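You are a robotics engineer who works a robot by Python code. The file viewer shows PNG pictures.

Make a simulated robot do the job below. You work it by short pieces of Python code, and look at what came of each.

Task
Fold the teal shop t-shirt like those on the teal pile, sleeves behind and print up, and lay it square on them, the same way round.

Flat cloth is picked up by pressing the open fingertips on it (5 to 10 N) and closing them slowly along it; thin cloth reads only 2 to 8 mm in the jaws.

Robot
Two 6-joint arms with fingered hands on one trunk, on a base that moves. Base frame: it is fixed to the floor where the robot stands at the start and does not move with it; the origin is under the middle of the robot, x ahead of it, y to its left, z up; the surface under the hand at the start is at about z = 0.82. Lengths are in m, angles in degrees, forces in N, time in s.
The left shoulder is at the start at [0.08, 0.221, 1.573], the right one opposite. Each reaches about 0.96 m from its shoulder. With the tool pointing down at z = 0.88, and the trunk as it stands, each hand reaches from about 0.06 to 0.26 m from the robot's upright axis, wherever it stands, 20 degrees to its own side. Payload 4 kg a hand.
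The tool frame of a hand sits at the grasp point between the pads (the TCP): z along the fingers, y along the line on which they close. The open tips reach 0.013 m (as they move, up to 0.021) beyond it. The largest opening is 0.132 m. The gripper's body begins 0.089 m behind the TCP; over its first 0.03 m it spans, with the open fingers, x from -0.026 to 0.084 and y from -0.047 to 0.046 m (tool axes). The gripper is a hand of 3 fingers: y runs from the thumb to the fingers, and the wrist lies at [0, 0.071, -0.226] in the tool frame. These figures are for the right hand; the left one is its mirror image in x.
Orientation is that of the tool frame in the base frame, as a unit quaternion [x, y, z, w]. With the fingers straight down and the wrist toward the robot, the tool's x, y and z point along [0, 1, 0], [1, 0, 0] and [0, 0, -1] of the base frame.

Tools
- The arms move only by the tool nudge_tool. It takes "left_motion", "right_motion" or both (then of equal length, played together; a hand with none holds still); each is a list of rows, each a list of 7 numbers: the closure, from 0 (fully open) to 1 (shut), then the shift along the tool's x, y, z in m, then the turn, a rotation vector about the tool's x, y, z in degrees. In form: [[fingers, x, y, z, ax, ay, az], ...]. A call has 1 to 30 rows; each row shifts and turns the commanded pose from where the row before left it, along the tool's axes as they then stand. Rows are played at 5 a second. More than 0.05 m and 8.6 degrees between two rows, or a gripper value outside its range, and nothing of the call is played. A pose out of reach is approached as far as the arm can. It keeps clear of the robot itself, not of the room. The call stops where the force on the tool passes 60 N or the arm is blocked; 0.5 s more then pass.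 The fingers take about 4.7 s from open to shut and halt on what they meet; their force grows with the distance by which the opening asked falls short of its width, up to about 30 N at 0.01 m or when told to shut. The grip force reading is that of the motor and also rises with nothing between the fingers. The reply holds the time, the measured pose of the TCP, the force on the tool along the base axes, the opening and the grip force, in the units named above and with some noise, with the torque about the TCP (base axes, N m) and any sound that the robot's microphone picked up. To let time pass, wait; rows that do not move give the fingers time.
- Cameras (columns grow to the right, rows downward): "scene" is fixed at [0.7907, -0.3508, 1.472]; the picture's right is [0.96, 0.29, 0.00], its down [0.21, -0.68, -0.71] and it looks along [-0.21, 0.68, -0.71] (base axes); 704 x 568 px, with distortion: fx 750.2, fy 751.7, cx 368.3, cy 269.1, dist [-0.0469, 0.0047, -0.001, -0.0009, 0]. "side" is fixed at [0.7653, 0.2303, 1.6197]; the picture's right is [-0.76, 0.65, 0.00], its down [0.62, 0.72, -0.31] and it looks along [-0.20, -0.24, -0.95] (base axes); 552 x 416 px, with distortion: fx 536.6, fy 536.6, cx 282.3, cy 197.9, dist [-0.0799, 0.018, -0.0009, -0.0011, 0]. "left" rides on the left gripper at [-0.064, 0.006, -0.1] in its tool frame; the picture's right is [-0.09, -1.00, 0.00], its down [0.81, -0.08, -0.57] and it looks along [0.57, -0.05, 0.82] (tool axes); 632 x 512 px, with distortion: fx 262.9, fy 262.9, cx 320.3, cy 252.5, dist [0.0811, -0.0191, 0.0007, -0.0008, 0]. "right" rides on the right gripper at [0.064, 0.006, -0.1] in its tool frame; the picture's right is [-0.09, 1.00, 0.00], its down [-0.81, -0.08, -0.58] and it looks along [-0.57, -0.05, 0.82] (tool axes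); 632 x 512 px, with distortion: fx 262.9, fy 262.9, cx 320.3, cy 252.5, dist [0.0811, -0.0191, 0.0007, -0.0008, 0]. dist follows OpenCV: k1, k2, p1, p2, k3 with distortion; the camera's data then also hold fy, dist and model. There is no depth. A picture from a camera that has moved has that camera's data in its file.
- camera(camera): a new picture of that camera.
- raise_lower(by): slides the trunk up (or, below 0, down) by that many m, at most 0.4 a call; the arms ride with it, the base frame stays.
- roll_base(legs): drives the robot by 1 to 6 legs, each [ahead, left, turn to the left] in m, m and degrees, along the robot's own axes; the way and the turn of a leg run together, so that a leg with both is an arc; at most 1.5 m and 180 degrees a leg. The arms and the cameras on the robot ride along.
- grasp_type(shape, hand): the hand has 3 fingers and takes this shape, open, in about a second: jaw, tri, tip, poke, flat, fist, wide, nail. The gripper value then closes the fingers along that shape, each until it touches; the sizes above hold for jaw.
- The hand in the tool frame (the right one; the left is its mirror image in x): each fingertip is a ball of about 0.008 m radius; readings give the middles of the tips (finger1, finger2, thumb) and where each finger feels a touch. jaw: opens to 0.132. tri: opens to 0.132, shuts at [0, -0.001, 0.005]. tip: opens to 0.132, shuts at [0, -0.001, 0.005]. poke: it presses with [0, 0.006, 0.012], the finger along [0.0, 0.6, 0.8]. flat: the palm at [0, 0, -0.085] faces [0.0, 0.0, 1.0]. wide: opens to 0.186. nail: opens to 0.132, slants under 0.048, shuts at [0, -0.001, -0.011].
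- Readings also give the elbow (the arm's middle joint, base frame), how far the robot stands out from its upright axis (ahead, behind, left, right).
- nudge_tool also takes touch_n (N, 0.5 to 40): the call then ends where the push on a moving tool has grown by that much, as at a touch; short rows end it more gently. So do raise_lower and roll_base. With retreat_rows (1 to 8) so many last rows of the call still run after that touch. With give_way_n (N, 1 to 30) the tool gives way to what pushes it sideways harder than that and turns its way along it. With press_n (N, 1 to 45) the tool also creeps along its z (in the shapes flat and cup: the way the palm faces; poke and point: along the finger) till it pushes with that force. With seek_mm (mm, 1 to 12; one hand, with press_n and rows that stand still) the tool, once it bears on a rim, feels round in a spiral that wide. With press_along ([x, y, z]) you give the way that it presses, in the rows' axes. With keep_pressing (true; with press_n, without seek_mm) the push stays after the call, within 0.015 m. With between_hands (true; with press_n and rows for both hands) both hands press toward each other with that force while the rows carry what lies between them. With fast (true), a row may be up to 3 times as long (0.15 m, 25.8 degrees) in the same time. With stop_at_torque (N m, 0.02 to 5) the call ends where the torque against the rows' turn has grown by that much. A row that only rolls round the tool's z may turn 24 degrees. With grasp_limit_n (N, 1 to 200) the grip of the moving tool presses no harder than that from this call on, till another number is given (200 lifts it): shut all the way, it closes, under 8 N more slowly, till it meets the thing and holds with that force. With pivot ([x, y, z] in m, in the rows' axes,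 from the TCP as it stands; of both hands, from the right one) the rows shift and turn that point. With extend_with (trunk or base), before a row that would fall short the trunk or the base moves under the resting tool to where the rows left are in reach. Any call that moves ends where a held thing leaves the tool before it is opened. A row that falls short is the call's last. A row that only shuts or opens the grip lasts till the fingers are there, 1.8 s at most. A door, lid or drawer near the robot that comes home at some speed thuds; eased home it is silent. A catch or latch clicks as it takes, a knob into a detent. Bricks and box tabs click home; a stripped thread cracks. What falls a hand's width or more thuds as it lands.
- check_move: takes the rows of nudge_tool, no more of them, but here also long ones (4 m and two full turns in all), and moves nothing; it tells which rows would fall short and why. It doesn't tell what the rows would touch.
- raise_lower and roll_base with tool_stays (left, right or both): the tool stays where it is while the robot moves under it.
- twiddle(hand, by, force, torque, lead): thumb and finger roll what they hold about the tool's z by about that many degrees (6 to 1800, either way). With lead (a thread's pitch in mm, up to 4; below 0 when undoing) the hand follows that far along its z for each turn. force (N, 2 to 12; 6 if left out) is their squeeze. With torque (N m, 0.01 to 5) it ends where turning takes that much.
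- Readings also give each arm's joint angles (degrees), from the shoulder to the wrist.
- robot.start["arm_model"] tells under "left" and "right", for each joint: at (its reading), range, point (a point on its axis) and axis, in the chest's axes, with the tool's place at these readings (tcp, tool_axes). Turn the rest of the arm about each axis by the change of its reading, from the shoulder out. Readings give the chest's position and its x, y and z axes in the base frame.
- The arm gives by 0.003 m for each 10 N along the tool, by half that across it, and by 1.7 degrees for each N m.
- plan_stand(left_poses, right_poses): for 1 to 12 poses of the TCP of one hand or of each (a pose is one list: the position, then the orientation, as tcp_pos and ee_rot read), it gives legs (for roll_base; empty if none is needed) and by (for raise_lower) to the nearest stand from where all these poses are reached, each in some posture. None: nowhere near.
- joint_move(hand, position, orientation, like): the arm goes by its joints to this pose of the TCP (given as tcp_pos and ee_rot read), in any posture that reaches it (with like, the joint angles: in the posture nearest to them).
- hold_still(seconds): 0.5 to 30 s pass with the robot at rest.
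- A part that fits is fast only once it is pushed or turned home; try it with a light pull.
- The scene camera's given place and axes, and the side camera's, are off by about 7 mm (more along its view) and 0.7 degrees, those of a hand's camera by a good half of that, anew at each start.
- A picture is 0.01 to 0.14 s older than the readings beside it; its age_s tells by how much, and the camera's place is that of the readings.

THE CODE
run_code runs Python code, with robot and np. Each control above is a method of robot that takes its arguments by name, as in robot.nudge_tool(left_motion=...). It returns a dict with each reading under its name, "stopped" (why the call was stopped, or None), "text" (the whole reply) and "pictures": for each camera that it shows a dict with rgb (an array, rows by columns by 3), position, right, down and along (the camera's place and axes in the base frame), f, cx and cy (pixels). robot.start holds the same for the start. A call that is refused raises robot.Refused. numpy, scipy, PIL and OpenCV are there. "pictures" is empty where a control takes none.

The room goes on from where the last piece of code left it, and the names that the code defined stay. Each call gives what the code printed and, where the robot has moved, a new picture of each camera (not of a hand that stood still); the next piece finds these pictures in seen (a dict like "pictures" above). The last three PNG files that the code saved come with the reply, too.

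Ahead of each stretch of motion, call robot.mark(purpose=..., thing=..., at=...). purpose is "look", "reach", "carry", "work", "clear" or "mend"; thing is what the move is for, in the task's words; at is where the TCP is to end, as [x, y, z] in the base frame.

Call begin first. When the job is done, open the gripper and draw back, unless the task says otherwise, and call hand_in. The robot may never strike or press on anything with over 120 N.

Request:
begin()

```text
The code runs in /workdir/runs/start0.
time: 0.0
left_tcp_pos: [0.7285, 0.2204, 1.0416]
left_ee_rot: [0.686, 0.685, 0.175, 0.175]
left_contact_force: [0.0, 0.0, 0.0]
left_wrist_torque: [0.0, 0.0, 0.0]
left_width: 0.132
left_grip_force: 0.0
left_shape: jaw
left_fingertips: [[-0.012, 0.0729, 0.0043], [0.0118, 0.0739, 0.005], [0.0, -0.0745, 0.0045]]
left_joint angles: [-0.1, 36.6, 0.0, 56.7, 0.0, -104.5, 0.0]
left_elbow: [0.334, 0.221, 1.294]
right_tcp_pos: [0.6408, -0.1126, 1.0176]
right_ee_rot: [0.707, 0.707, -0.001, -0.001]
right_contact_force: [0.0, 0.0, 0.0]
right_wrist_torque: [0.0, 0.0, 0.0]
right_width: 0.132
right_grip_force: 0.2
right_shape: jaw
right_fingertips: [[0.0112, 0.0738, 0.0053], [-0.0124, 0.0733, 0.0045], [0.0002, -0.0757, 0.0032]]
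right_joint angles: [-9.8, 50.1, 0.0, 26.6, 6.9, -116.0, 10.5]
right_elbow: [0.388, -0.168, 1.361]
trunk travel left (down, up): [-0.825, 0.015]
robot x, y, heading: [-0.0004, -0.0003, 0.0]
stands out: [0.81, 0.29, 0.29, 0.3]
chest position: [0.006, 0.0005, 1.5725]
chest axes: [[1.0, 0.0, -0.0038], [0.0, 1.0, -0.0003], [0.0038, 0.0003, 1.0]]
at 0 s; pictures: scene, right, left, side
```

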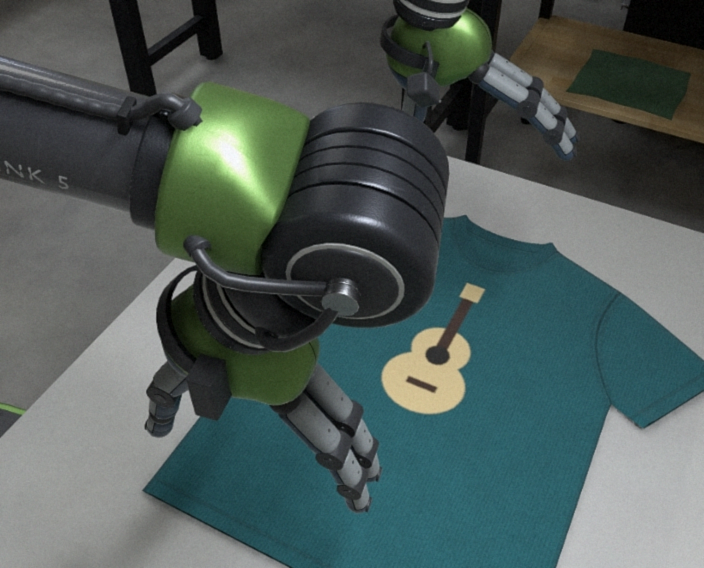

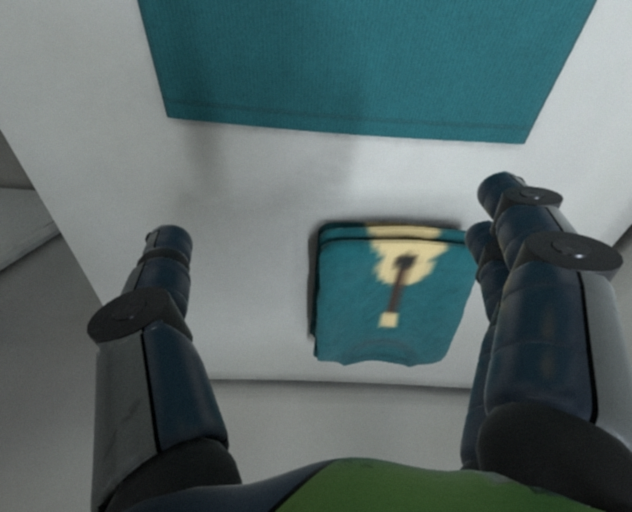

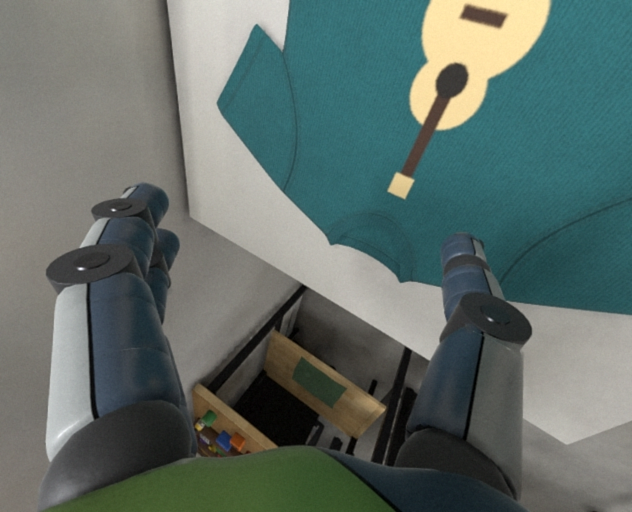

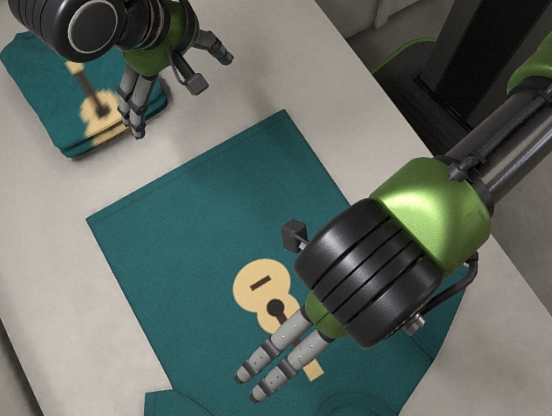

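```python
import numpy as np, cv2
from PIL import Image
print(robot.start.keys())
for k,v in robot.start['pictures'].items():
    print(k,{a:(b if a!='rgb' else b.shape) for a,b in v.items()})
print(robot.start['arm_model'])
print([m for m in dir(robot) if not m.startswith('_')])
```

```text
dict_keys(['stopped', 'text', 'time', 'left_tcp_pos', 'left_ee_rot', 'left_contact_force', 'left_wrist_torque', 'left_width', 'left_grip_force', 'left_shape', 'left_fingertips', 'left_joint angles', 'left_elbow', 'right_tcp_pos', 'right_ee_rot', 'right_contact_force', 'right_wrist_torque', 'right_width', 'right_grip_force', 'right_shape', 'right_fingertips', 'right_joint angles', 'right_elbow', 'trunk travel left (down, up)', 'robot x, y, heading', 'stands out', 'chest position', 'chest axes', 'pictures', 'arm_model'])
scene {'position': array([ 0.7907, -0.3508,  1.472 ]), 'right': array([0.9564, 0.2919, 0.    ]), 'down': array([ 0.2064, -0.6763, -0.7071]), 'along': array([-0.2064,  0.6763, -0.7071]), 'f': 750.2, 'cx': 368.3, 'cy': 269.1, 'fy': 751.7, 'dist': array([-0.0469,  0.0047, -0.001 , -0.0009,  0.    ]), 'model': 'radial', 'age_s': 0.023, 'rgb': (568, 704, 3)}
right {'position': array([ 0.6471, -0.0482,  1.1178]), 'right': array([ 0.9958, -0.0918, -0.    ]), 'down': array([-0.075 , -0.8143,  0.5757]), 'along': array([-0.0529, -0.5733, -0.8176]), 'f': 262.9, 'cx': 320.3, 'cy': 252.5, 'fy': 262.9, 'dist': array([ 0.0811, -0.0191,  0.0007, -0.0008,  0.    ]), 'model': 'radial', 'age_s': 0.052, 'rgb': (512, 632, 3)}
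left {'position': array([0.686 , 0.1569, 1.1319]), 'right': array([-0.874 , -0.0918, -0.4772]), 'down': array([-0.3408,  0.8157,  0.4674]), 'along': array([ 0.3463,  0.5711, -0.7441]), 'f': 262.9, 'cx': 320.3, 'cy': 252.5, 'fy': 262.9, 'dist': array([ 0.0811, -0.0191,  0.0007, -0.0008,  0.    ]), 'model': 'radial', 'age_s': 0.033, 'rgb': (512, 632, 3)}
side {'position': array([0.7653, 0.2303, 1.6197]), 'right': array([-0.7591,  0.651 ,  0.    ]), 'down': array([ 0.6183,  0.7209, -0.3131]), 'along': array([-0.2038, -0.2376, -0.9497]), 'f': 536.6, 'cx': 282.3, 'cy': 197.9, 'fy': 536.6, 'dist': array([-0.0799,  0.018 , -0.0009, -0.0011,  0.    ]), 'model': 'radial', 'age_s': 0.042, 'rgb': (416, 552, 3)}
{'left': {'at': [-0.07, 36.63, 0.0, 56.7, 0.01, -104.55, -0.03], 'range': [[-107.0, 107.0], [-66.0, 124.0], [0.0, 0.0], [2.0, 147.0], [-164.0, 164.0], [-115.0, 115.0], [-172.0, 172.0]], 'point': [[0.0736, 0.2203, 0.1041], [0.074, 0.2203, 0.0005], [0.1415, 0.2203, -0.0895], [0.3293, 0.2201, -0.2768], [0.4409, 0.22, -0.3079], [0.673, 0.2197, -0.2935], [0.6596, 0.2197, -0.3622]], 'axis': [[-0.0038, -0.0003, 1.0], [-0.0012, -1.0, -0.0003], [0.0, 0.0, 0.0], [-0.0012, -1.0, -0.0003], [-0.9981, 0.0012, -0.062], [-0.0012, -1.0, -0.0002], [0.1907, -0.0005, 0.9816]], 'slides': [False, False, False, False, False, False, False], 'tcp': [0.7206, 0.2197, -0.5251], 'tool_axes': [[0.0016, 1.0, 0.0002], [0.8746, -0.0015, 0.4849], [0.4849, -0.0006, -0.8746]]}, 'right': {'at': [-9.76, 50.14, 0.0, 26.59, 6.92, -116.02, 10.52], 'range': [[-107.0, 107.0], [-66.0, 124.0], [0.0, 0.0], [2.0, 147.0], [-164.0, 164.0], [-115.0, 115.0], [-172.0, 172.0]], 'point': [[0.0736, -0.2214, 0.104], [0.074, -0.2213, 0.0004], [0.1594, -0.2067, -0.0714], [0.3825, -0.1684, -0.2097], [0.4791, -0.1518, -0.2714], [0.7024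, -0.1134, -0.3239], [0.6577, -0.1134, -0.3778]], 'axis': [[0.0038, 0.0003, -1.0], [0.1695, -0.9855, 0.0003], [0.0, 0.0, 0.0], [0.1695, -0.9855, 0.0003], [0.9601, 0.1651, -0.2259], [0.1415, -0.983, -0.1171], [-0.638, -0.0001, -0.77]], 'slides': [False, False, False, False, False, False, False], 'tcp': [0.6331, -0.1133, -0.5499], 'tool_axes': [[-0.0008, 1.0, 0.0006], [1.0, 0.0008, 0.0062], [0.0062, 0.0006, -1.0]]}}
['Refused', 'start']
at 0 s; pictures: none, as the robot has not moved
```

```python
import numpy as np, cv2
from PIL import Image, ImageDraw
from scipy.spatial.transform import Rotation as Rot
def KD(c):
    return np.array([[c['f'],0,c['cx']],[0,c.get('fy',c['f']),c['cy']],[0,0,1.]]), np.array(c.get('dist',np.zeros(5)),float)
def ray(c,u,v):
    K,D=KD(c)
    x,y=cv2.undistortPoints(np.array([[[u,v]]],float),K,D)[0,0]
    d=x*np.array(c['right'])+y*np.array(c['down'])+np.array(c['along'])
    return np.array(c['position']),d/np.linalg.norm(d)
def bp(c,u,v,z=0.82):
    p,d=ray(c,u,v); return p+d*(z-p[2])/d[2]
def proj(c,P):
    P=np.atleast_2d(P)-np.array(c['position'])
    X=P@np.array(c['right']);Y=P@np.array(c['down']);Z=P@np.array(c['along'])
    x=X/Z;y=Y/Z;r2=x*x+y*y
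    k1,k2,p1,p2,k3=KD(c)[1]
    f=1+k1*r2+k2*r2**2+k3*r2**3
    xd=x*f+2*p1*x*y+p2*(r2+2*x*x); yd=y*f+p1*(r2+2*y*y)+2*p2*x*y
    u=c['f']*xd+c['cx']; v=c.get('fy',c['f'])*yd+c['cy']
    bad=(Z<=0.01)|(r2>3.0)
    u[bad]=-1e4;v[bad]=-1e4
    return np.stack([u,v],1)
def tri(obs):
    A=np.zeros((3,3));b=np.zeros(3)
    for c,u,v in obs:
        p,d=ray(c,u,v);M=np.eye(3)-np.outer(d,d);A+=M;b+=M@p
    X=np.linalg.solve(A,b)
    return X,[np.linalg.norm(np.cross(X-ray(c,u,v)[0],ray(c,u,v)[1])) for c,u,v in obs]
def ortho(c,z=0.82,xr=(0.2,1.2),yr=(-0.7,0.7),s=800,grid=0.1):
    # picture up = +x, picture left = +y
    xs=np.arange(xr[1],xr[0],-1/s); ys=np.arange(yr[1],yr[0],-1/s)
    Y,X=np.meshgrid(ys,xs)
    uv=proj(c,np.stack([X.ravel(),Y.ravel(),np.full(X.size,z)],1)).astype(np.float32)
    im=cv2.remap(np.ascontiguousarray(c['rgb']),uv[:,0].reshape(X.shape),uv[:,1].reshape(X.shape),cv2.INTER_CUBIC)
    if grid:
        ov=im.copy()
        for x in np.arange(np.ceil(xr[0]/grid)*grid,xr[1],grid):
            r=int(round((xr[1]-x)*s)); cv2.line(ov,(0,r),(im.shape[1],r),(255,255,0),1)
        for y in np.arange(np.ceil(yr[0]/grid)*grid,yr[1],grid):
            q=int(round((yr[1]-y)*s)); cv2.line(ov,(q,0),(q,im.shape[0]),(255,255,0),1)
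        im=cv2.addWeighted(ov,0.35,im,0.65,0)
        for x in np.arange(np.ceil(xr[0]/grid)*grid,xr[1],grid):
            r=int(round((xr[1]-x)*s)); cv2.putText(im,'%.2f'%x,(2,r-2),0,0.4,(255,60,60),1)
        for y in np.arange(np.ceil(yr[0]/grid)*grid,yr[1],grid):
            q=int(round((yr[1]-y)*s)); cv2.putText(im,'%.2f'%y,(q+2,12),0,0.4,(255,60,60),1)
    return im
def save(im,n): Image.fromarray(im).save(n)
P0=robot.start['pictures']
for k in ['side','right','left']:
    save(ortho(P0[k]),'o_%s.png'%k)
```

```text
at 0 s; pictures: o_side.png, o_right.png, o_left.png
```

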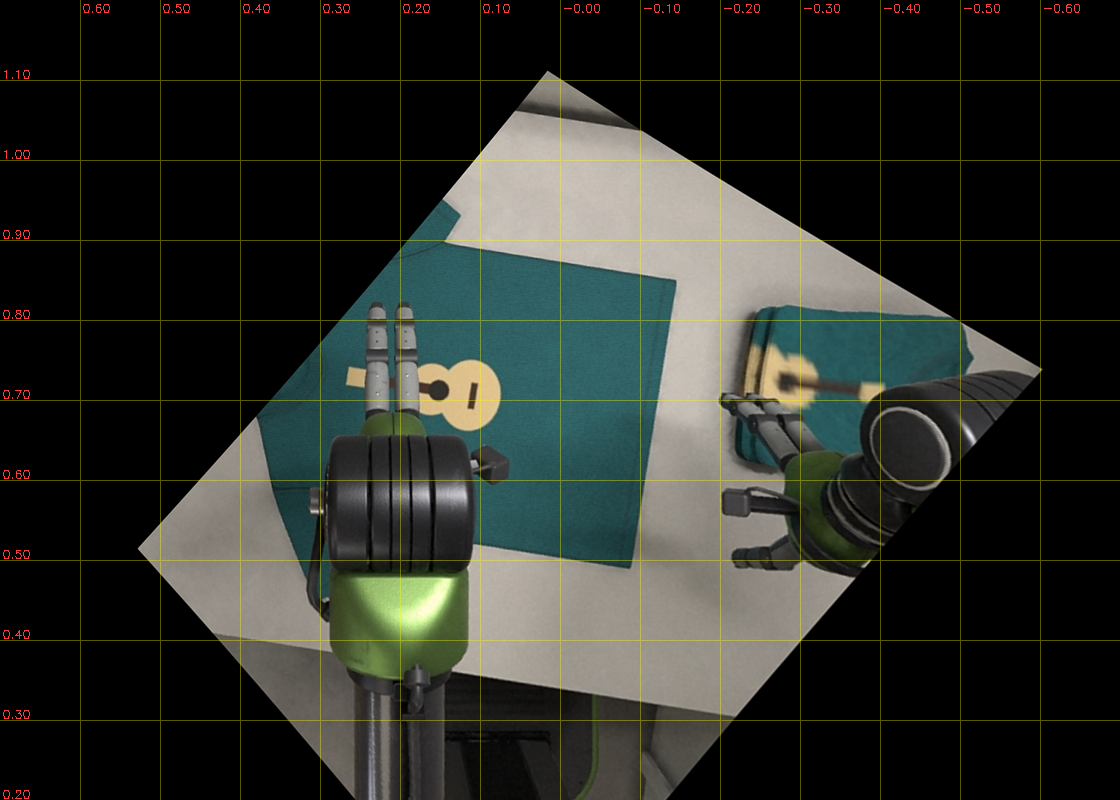

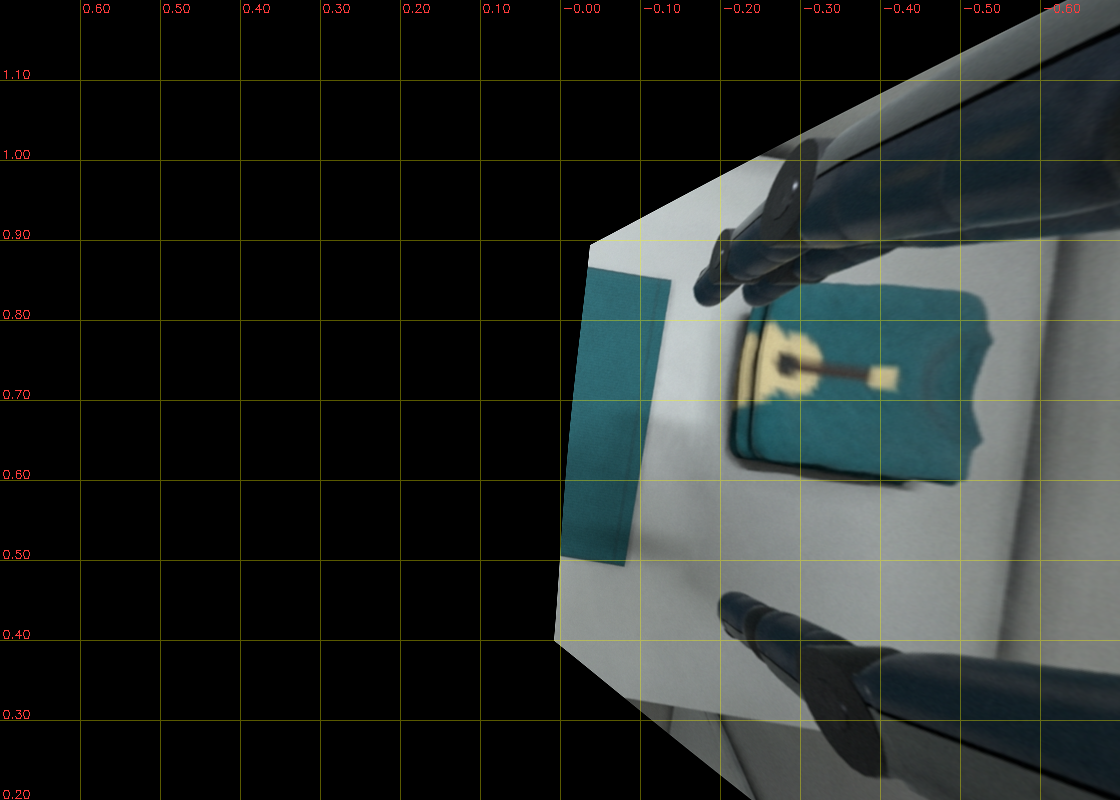

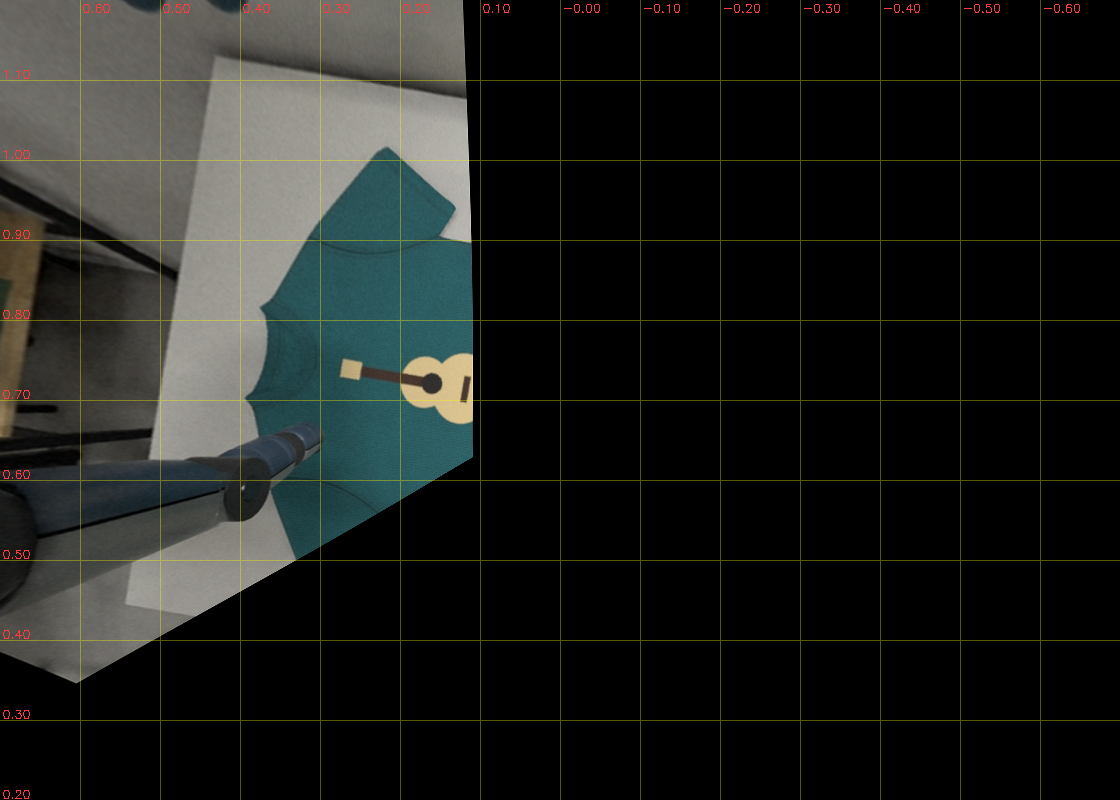

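```python
def crop(c,x0,y0,x1,y1,s=4):
    im=c['rgb'][y0:y1,x0:x1]
    return cv2.resize(im,None,fx=s,fy=s,interpolation=cv2.INTER_CUBIC)
save(ortho(P0['scene']),'o_scene.png')
def bright(im,g=0.7): return (255*(im/255.)**g).astype(np.uint8)
save(bright(crop(P0['right'],290,200,500,380,5)),'pile_r.png')
save(bright(crop(P0['side'],0,10,200,180,5)),'pile_s.png')
```

```text
at 0 s; pictures: o_scene.png, pile_r.png, pile_s.png
```

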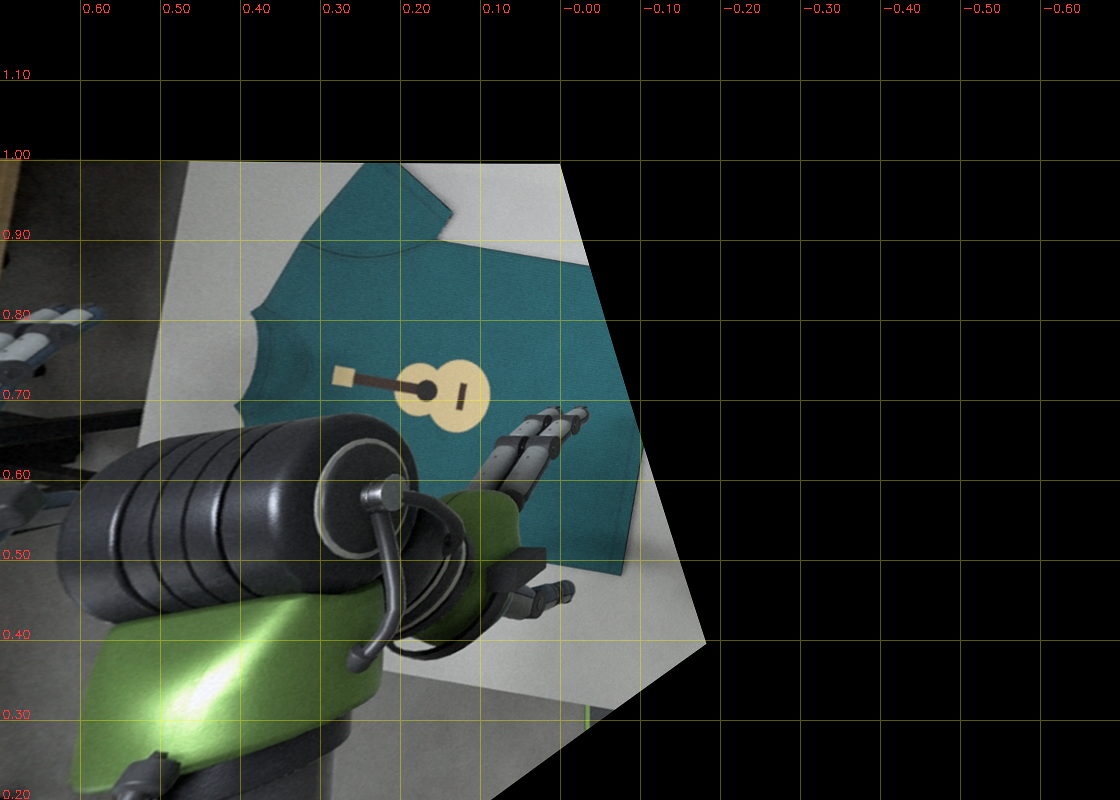

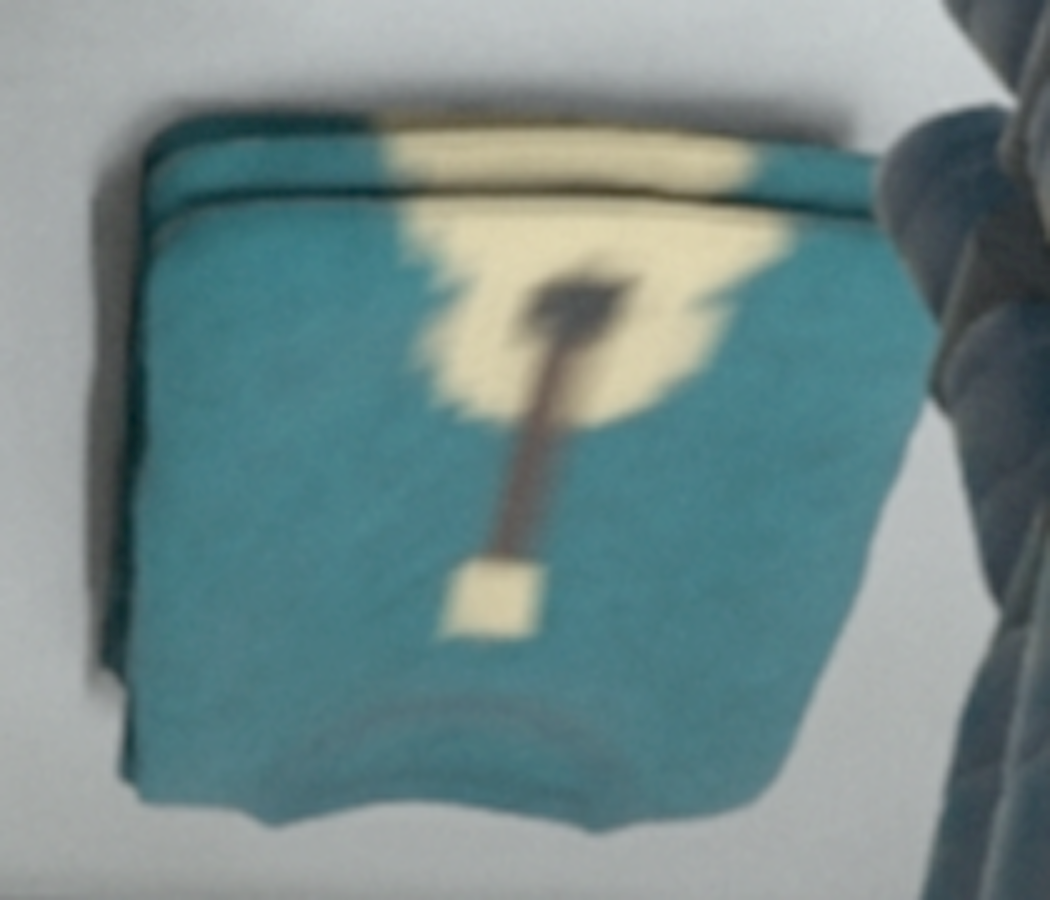

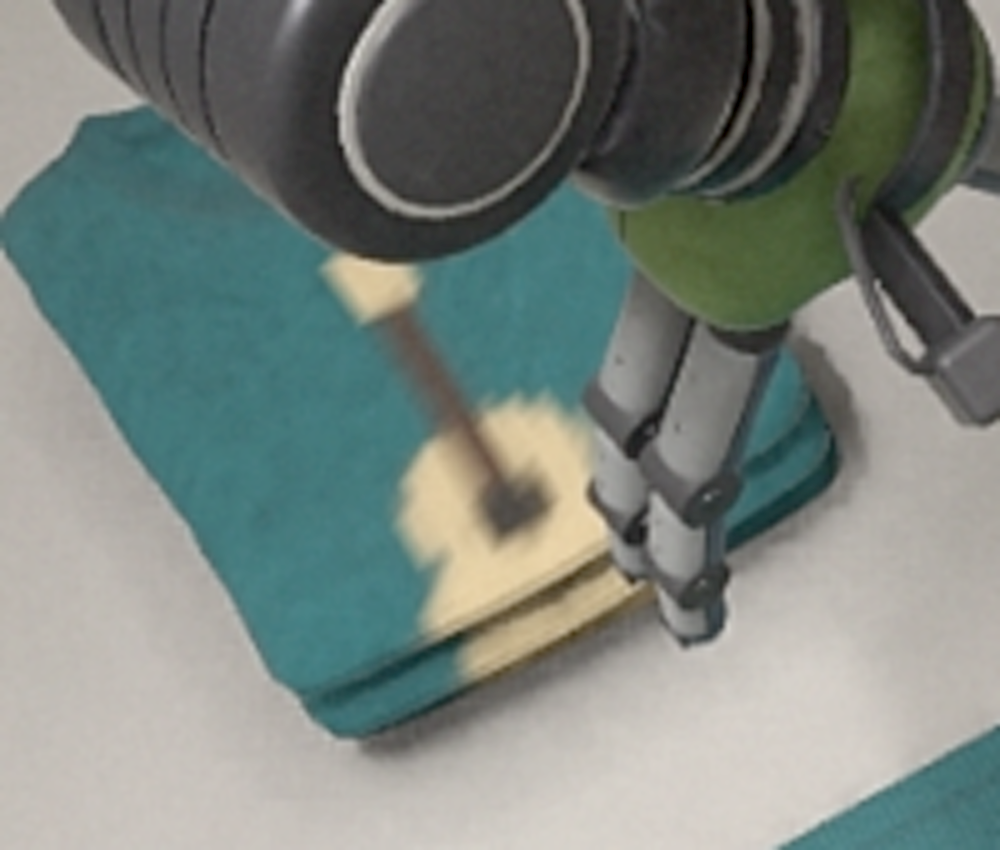

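```python
import os
print(os.cpu_count())
np.set_printoptions(precision=4,suppress=True,linewidth=160)
S,Sc,R_,L_=P0['side'],P0['scene'],P0['right'],P0['left']
print('hem near',tri([(S,285.5,109.5),(R_,167,116.5),(Sc,143,490)]))
print('hem far',tri([(S,86,218),(R_,524.5,142.5)]))
print('armpit far',tri([(S,172,389),(Sc,609.5,405),(L_,283,52)]))
print('cuff low far',tri([(S,145,393),(Sc,642,429),(L_,256.5,24.5)]))
print('collar far',tri([(Sc,551,242),(L_,331,245)]))
print('collar near',tri([(Sc,466,215),(L_,401,282.5),(S,433,361)]))
print('hole',tri([(Sc,437.5,355),(L_,452,79),(S,276,307.5)]))
# pile
print('pile hole',tri([(S,515/5-0.4,10+505/5-0.4),(R_,290+575/5-0.4,200+308/5-0.4)]))
print('pile head',tri([(S,372/5-0.4,10+280/5-0.4),(R_,290+493/5-0.4,200+598/5-0.4)]))
print('pile collar far',tri([(S,85/5-0.4,10+120/5-0.4),(R_,290+598/5-0.4,200+833/5-0.4)]))
print('pile shoulder far',tri([(S,2/5-0.4,10+220/5-0.4),(R_,290+765/5-0.4,200+795/5-0.4)]))
for n,c,u,v in [('cuff up far',L_,217,103),('shoulder far',L_,285,194),('table FL',L_,190,217),('table NL',L_,568,444),('hem near',R_,167,116.5),('hem far',R_,524.5,142.5)]:
    print(n,bp(c,u,v))
try:
    import numba; print('numba')
except Exception as e: print(e)
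import shutil; print(shutil.which('gcc'),shutil.which('cc'))
```

```text
2
hem near (array([ 0.4914, -0.0797,  0.8285]), [np.float64(0.0008191979575309735), np.float64(0.004898812787763573), np.float64(0.005230232963149232)])
hem far (array([ 0.8469, -0.1381,  0.8277]), [np.float64(0.0025978675036038897), np.float64(0.0025978675036038815)])
armpit far (array([0.8987, 0.149 , 0.8276]), [np.float64(0.002938942736667045), np.float64(0.0009858008559186433), np.float64(0.003216810659613945)])
cuff low far (array([0.9322, 0.1288, 0.8279]), [np.float64(0.003421896660700149), np.float64(0.0015058660363080952), np.float64(0.0035770809566160397)])
collar far (array([0.808 , 0.3633, 0.8397]), [np.float64(0.0017902051270618257), np.float64(0.0017902051270618318)])
collar near (array([0.6713, 0.334 , 0.9036]), [np.float64(0.037265017053177904), np.float64(0.026260074358192217), np.float64(0.0625228793554442)])
hole (array([0.7153, 0.1565, 0.8354]), [np.float64(0.0016823961841544526), np.float64(0.004594520306361183), np.float64(0.003143719656517892)])
pile hole (array([ 0.7261, -0.2433,  0.8753]), [np.float64(0.003349039358362834), np.float64(0.0033490393583628145)])
pile head (array([ 0.7151, -0.3531,  0.8636]), [np.float64(0.001977149928180427), np.float64(0.0019771499281805234)])
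pile collar far (array([ 0.7556, -0.4753,  0.8608]), [np.float64(0.00212025843981386), np.float64(0.0021202584398136884)])
pile shoulder far (array([ 0.7995, -0.447 ,  0.8704]), [np.float64(0.005762997115081613), np.float64(0.005762997115081705)])
cuff up far [1.0155 0.2164 0.82  ]
shoulder far [0.9002 0.3172 0.82  ]
table FL [1.1292 0.4326 0.82  ]
table NL [0.4447 0.5416 0.82  ]
hem near [ 0.4924 -0.0796  0.82  ]
hem far [ 0.8508 -0.1378  0.82  ]
No module named 'numba'
None None
at 0 s; pictures: none, as the robot has not moved
```

```python
from scipy.optimize import least_squares
AM=robot.start['arm_model']
def fk(hand,q):
    m=AM[hand]; R=np.eye(3); t=np.zeros(3); pts=[]
    for i in range(7):
        p=np.array(m['point'][i]); pts.append(R@p+t)
        a=np.array(m['axis'][i])
        if np.linalg.norm(a)<0.5: continue
        Ri=Rot.from_rotvec(a/np.linalg.norm(a)*np.radians(q[i]-m['at'][i])).as_matrix()
        t=t+R@(p-Ri@p); R=R@Ri
    T=np.array(m['tool_axes']).T
    U,_,V=np.linalg.svd(T); T=U@V
    return R@np.array(m['tcp'])+t, R@T, np.array(pts)
CH0=(np.array(robot.start['chest position']),np.array(robot.start['chest axes']).T)
for h in ['left','right']:
    p,R,pts=fk(h,robot.start[h+'_joint angles'])
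    print(CH0[0]+CH0[1]@p,robot.start[h+'_tcp_pos'])
    print((pts-p)@R)
    print('flange axis in tool',np.array(AM[h]['axis'][6])@R)
IDX=[0,1,3,4,5,6]
def ik(hand,pos,Rm,chest,q0,bounded=True):
    pc=chest[1].T@(np.array(pos)-chest[0]); Rc=chest[1].T@Rm
    rg=np.array(AM[hand]['range'])[IDX]
    def f(x):
        q=np.zeros(7);q[IDX]=x
        p,R,_=fk(hand,q)
        return np.r_[(p-pc)*1000,Rot.from_matrix(R@Rc.T).as_rotvec()*200]
    x0=np.clip(np.array(q0)[IDX],rg[:,0]+.1,rg[:,1]-.1)
    r=least_squares(f,x0,bounds=(rg[:,0],rg[:,1]) if bounded else (-np.inf,np.inf),xtol=1e-6,ftol=1e-6,max_nfev=60)
    q=np.zeros(7);q[IDX]=r.x
    return q,np.linalg.norm(r.fun)
def Rdown(yaw,tilt=0,tdir=0):
    # yaw: direction of tool y (thumb->fingers) in base; tilt: fingers lean toward direction tdir
    y=np.array([np.cos(np.radians(yaw)),np.sin(np.radians(yaw)),0]);z=np.array([0,0,-1.]);x=np.cross(y,z)
    R=np.stack([x,y,z],1)
    d=np.array([np.cos(np.radians(tdir)),np.sin(np.radians(tdir)),0])
    ax=np.cross(z,d)
    return Rot.from_rotvec(ax*np.radians(tilt)).as_matrix()@R
def chest_at(x=0,y=0,hd=0,dz=0):
    Rz=Rot.from_euler('z',hd,degrees=True).as_matrix()
    return (np.array([x,y,0])+Rz@(CH0[0]+[0,0,dz]),Rz@CH0[1])
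qR=robot.start['right_joint angles']
for dz in [0,-0.1,-0.2,-0.3,-0.4]:
    for yaw in [0,45,90,135,180]:
        s=''
        for x in np.arange(0.3,0.95,0.05):
            q,e=ik('right',[x,-0.2,0.835],Rdown(yaw),chest_at(dz=dz),[0,30,0,60,0,-90,-yaw*0.9])
            if e>1:
                q,e=ik('right',[x,-0.2,0.835],Rdown(yaw),chest_at(dz=dz),[0,30,0,60,0,-90,yaw*0.9])
            s+=' %5s'%('%d'%q[5] if e<1 else '.')
        print(dz,'%4d'%yaw,s)
```

```text
[0.7245 0.2198 1.0443] [0.7285, 0.2204, 1.0416]
[[ 0.0001 -0.2603 -0.8643]
 [ 0.0001 -0.3102 -0.7735]
 [ 0.0001 -0.2949 -0.6621]
 [ 0.     -0.2217 -0.4071]
 [ 0.     -0.1392 -0.3258]
 [-0.      0.0707 -0.2256]
 [-0.0001  0.0256 -0.172 ]]
flange axis in tool [ 0.0003  0.643  -0.7658]
[ 0.6367 -0.1127  1.0198] [0.6408, -0.1126, 1.0176]
[[-0.1071 -0.5554 -0.6577]
 [-0.107  -0.5556 -0.5541]
 [-0.0926 -0.4707 -0.4817]
 [-0.0546 -0.2485 -0.3419]
 [-0.0381 -0.1523 -0.2796]
 [-0.      0.0707 -0.2256]
 [-0.      0.0257 -0.1719]]
flange axis in tool [ 0.0007 -0.6427  0.7661]
0    0   -112  -112  -111  -108  -100     .     .     .     .     .     .     .     .
0   45   -107  -107  -105  -103   -97     .     .     .     .     .     .     .     .
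0   90    -89   -88   -86   -84   -81   -76     .     .     .     .     .     .     .
0  135    -60   -58   -57   -56   -54   -52   -47     .     .     .     .     .     .
0  180    -28   -30   -32     .     .     .     .     .     .     .     .     .     .
-0.1    0      .     .     .     .     .     .  -103     .     .     .     .     .     .
-0.1   45      .     .     .     .     .  -113  -104     .     .     .     .     .     .
-0.1   90   -102  -101  -100   -98   -96   -93   -89   -81     .     .     .     .     .
-0.1  135    -71   -71   -70   -70   -69   -67   -64   -60   -52     .     .     .     .
-0.1  180    -42   -46     .     .     .     .     .     .     .     .     .     .     .
-0.2    0      .     .     .     .     .     .     .     .     .     .     .     .     .
-0.2   45      .     .     .     .     .     .     .     .     .     .     .     .     .
-0.2   90      .  -114  -113  -111  -109  -106  -103   -98   -91     .     .     .     .
-0.2  135    -84   -84   -84   -84   -82   -81   -78   -75   -70   -62     .     .     .
-0.2  180    -58     .     .     .     .     .     .     .     .     .     .     .     .
-0.3    0      .     .     .     .     .     .     .     .     .     .     .     .     .
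-0.3   45      .     .     .     .     .     .     .     .     .     .     .     .     .
-0.3   90      .     .     .     .     .     .  -114  -110  -104   -95     .     .     .
-0.3  135   -100  -100   -99   -98   -97   -94   -91   -88   -83   -77   -66     .     .
-0.3  180      .     .     .     .     .     .     .     .     .     .     .     .     .
-0.4    0      .     .     .     .     .     .     .     .     .     .     .     .     .
-0.4   45      .     .     .     .     .     .     .     .     .     .     .     .     .
-0.4   90      .     .     .     .     .     .     .     .  -114  -107     .     .     .
-0.4  135      .     .     .  -114  -111  -108  -104   -99   -94   -88   -80     .     .
-0.4  180      .     .     .     .     .     .     .     .     .     .     .     .     .
at 0 s; pictures: none, as the robot has not moved
```

```python
save(bright(crop(S,300,0,552,220,4),0.5),'a.png')
save(bright(crop(R_,0,100,250,420,3),0.6),'b.png')
save(bright(crop(Sc,0,0,352,470,2),0.6),'c.png')
for u,v in [(372,72),(400,48),(436,39),(378,25),(420,3),(385,0)]:
    print(u,v,bp(S,u,v,0.0),bp(S,u,v,0.2))
for u,v in [(0,272),(58,232),(0,187),(33,188)]:
    print(u,v,bp(R_,u,v,0.0),bp(R_,u,v,0.2))
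```

```text
372 72 [-0.1179 -0.3212  0.    ] [-0.0089 -0.2531  0.2   ]
400 48 [-0.2623 -0.3274  0.    ] [-0.1354 -0.2585  0.2   ]
436 39 [-0.389  -0.2708 -0.    ] [-0.2464 -0.2089  0.2   ]
378 25 [-0.2702 -0.4476  0.    ] [-0.1423 -0.3639  0.2   ]
420 3 [-0.4575 -0.4174  0.    ] [-0.3065 -0.3374  0.2   ]
385 0 [-0.3672 -0.5099  0.    ] [-0.2273 -0.4185  0.2   ]
0 272 [-1.0561 -0.8019  0.    ] [-0.7514 -0.6671  0.2   ]
58 232 [-0.6329 -0.6022  0.    ] [-0.4039 -0.503   0.2   ]
0 187 [-0.7184 -0.3773  0.    ] [-0.4741 -0.3184  0.2   ]
33 188 [-0.593  -0.3912  0.    ] [-0.3711 -0.3299  0.2   ]
at 0 s; pictures: a.png, b.png, c.png
```

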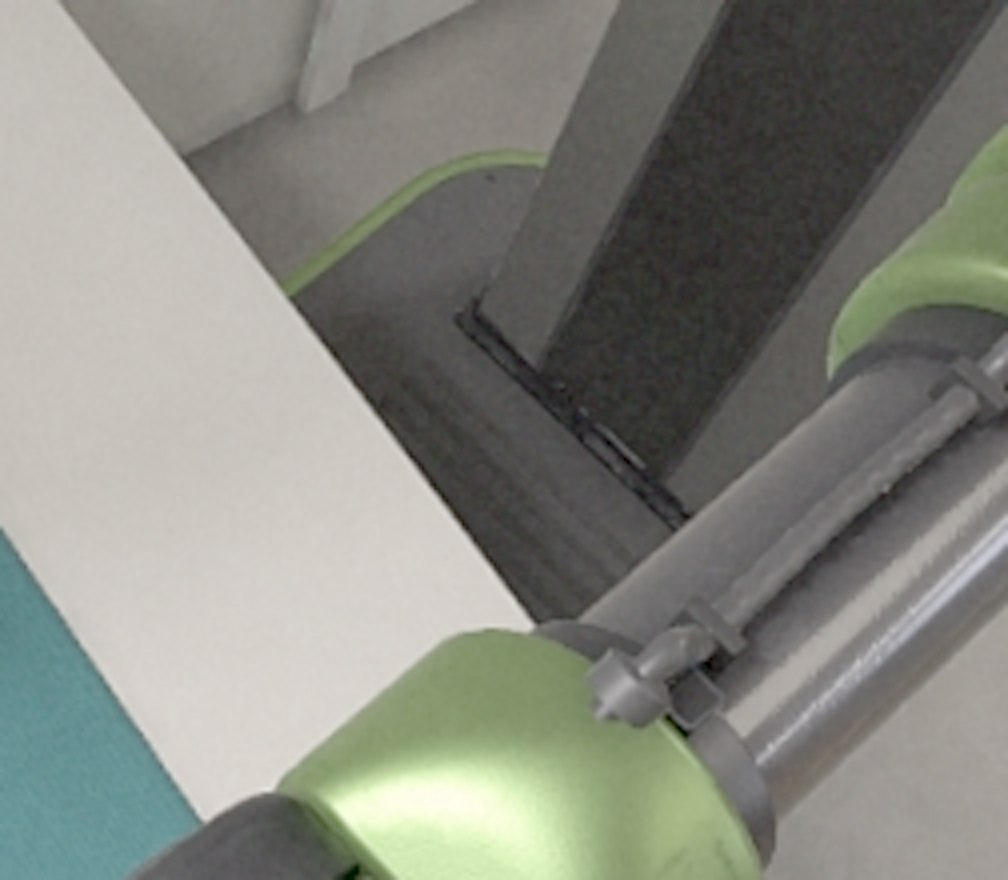

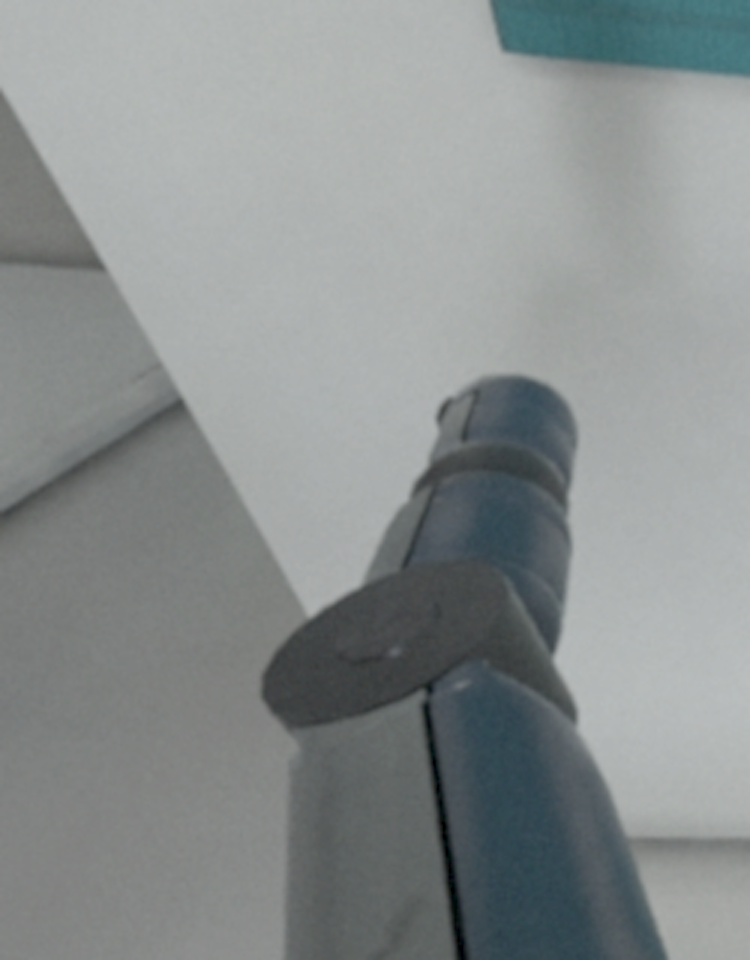

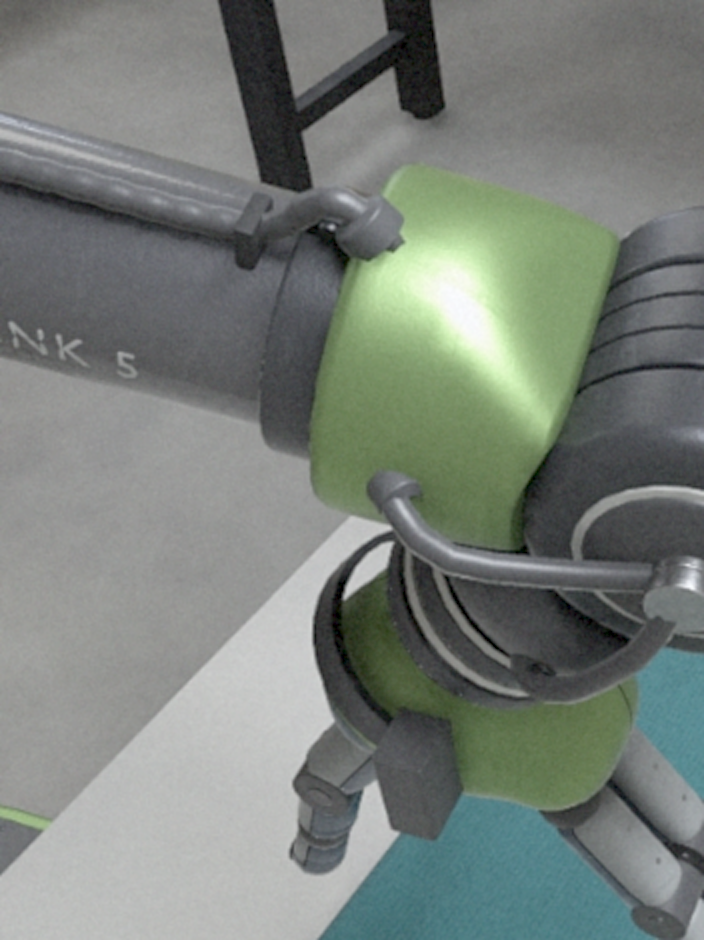

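```python
HD=-9.3
O=np.array([0.670,-0.109,0]); RT=Rot.from_euler('z',HD,degrees=True).as_matrix()
def W(a,b,z): return O+RT@np.array([a,b,z])
def Tf(p): return RT.T@(np.array(p)-O)
def orthoT(c,z=0.826,ar=(-0.4,0.4),br=(-0.5,0.65),s=1000,grid=0.05,g=0.75):
    xs=np.arange(ar[1],ar[0],-1/s); ys=np.arange(br[1],br[0],-1/s)
    Y,X=np.meshgrid(ys,xs)
    Pw=np.stack([X.ravel(),Y.ravel(),np.full(X.size,z)],1)@RT.T+O
    uv=proj(c,Pw).astype(np.float32)
    im=cv2.remap(np.ascontiguousarray(c['rgb']),uv[:,0].reshape(X.shape),uv[:,1].reshape(X.shape),cv2.INTER_CUBIC)
    im=bright(im,g)
    if grid:
        ov=im.copy()
        A=np.arange(np.ceil(ar[0]/grid-1e-6)*grid,ar[1],grid);B=np.arange(np.ceil(br[0]/grid-1e-6)*grid,br[1],grid)
        for x in A:
            r=int(round((ar[1]-x)*s)); cv2.line(ov,(0,r),(im.shape[1],r),(255,255,0),1)
        for y in B:
            q=int(round((br[1]-y)*s)); cv2.line(ov,(q,0),(q,im.shape[0]),(255,255,0),1)
        im=cv2.addWeighted(ov,0.25,im,0.75,0)
        for x in A:
            r=int(round((ar[1]-x)*s)); cv2.putText(im,'%.2f'%x,(2,r-2),0,0.38,(255,40,40),1)
        for y in B:
            q=int(round((br[1]-y)*s)); cv2.putText(im,'%.2f'%y,(q+2,12),0,0.38,(255,40,40),1)
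    return im
save(np.hstack([orthoT(R_,0.865,(-0.1,0.25),(-0.42,-0.05),1600),orthoT(S,0.865,(-0.1,0.25),(-0.42,-0.05),1600)]),'a.png')
save(np.hstack([orthoT(L_,0.826,(-0.35,0.35),(0.15,0.55),1300),orthoT(Sc,0.826,(-0.35,0.35),(0.15,0.55),1300)]),'b.png')
save(orthoT(S,0.826),'c.png')
```

```text
at 0 s; pictures: a.png, b.png, c.png
```

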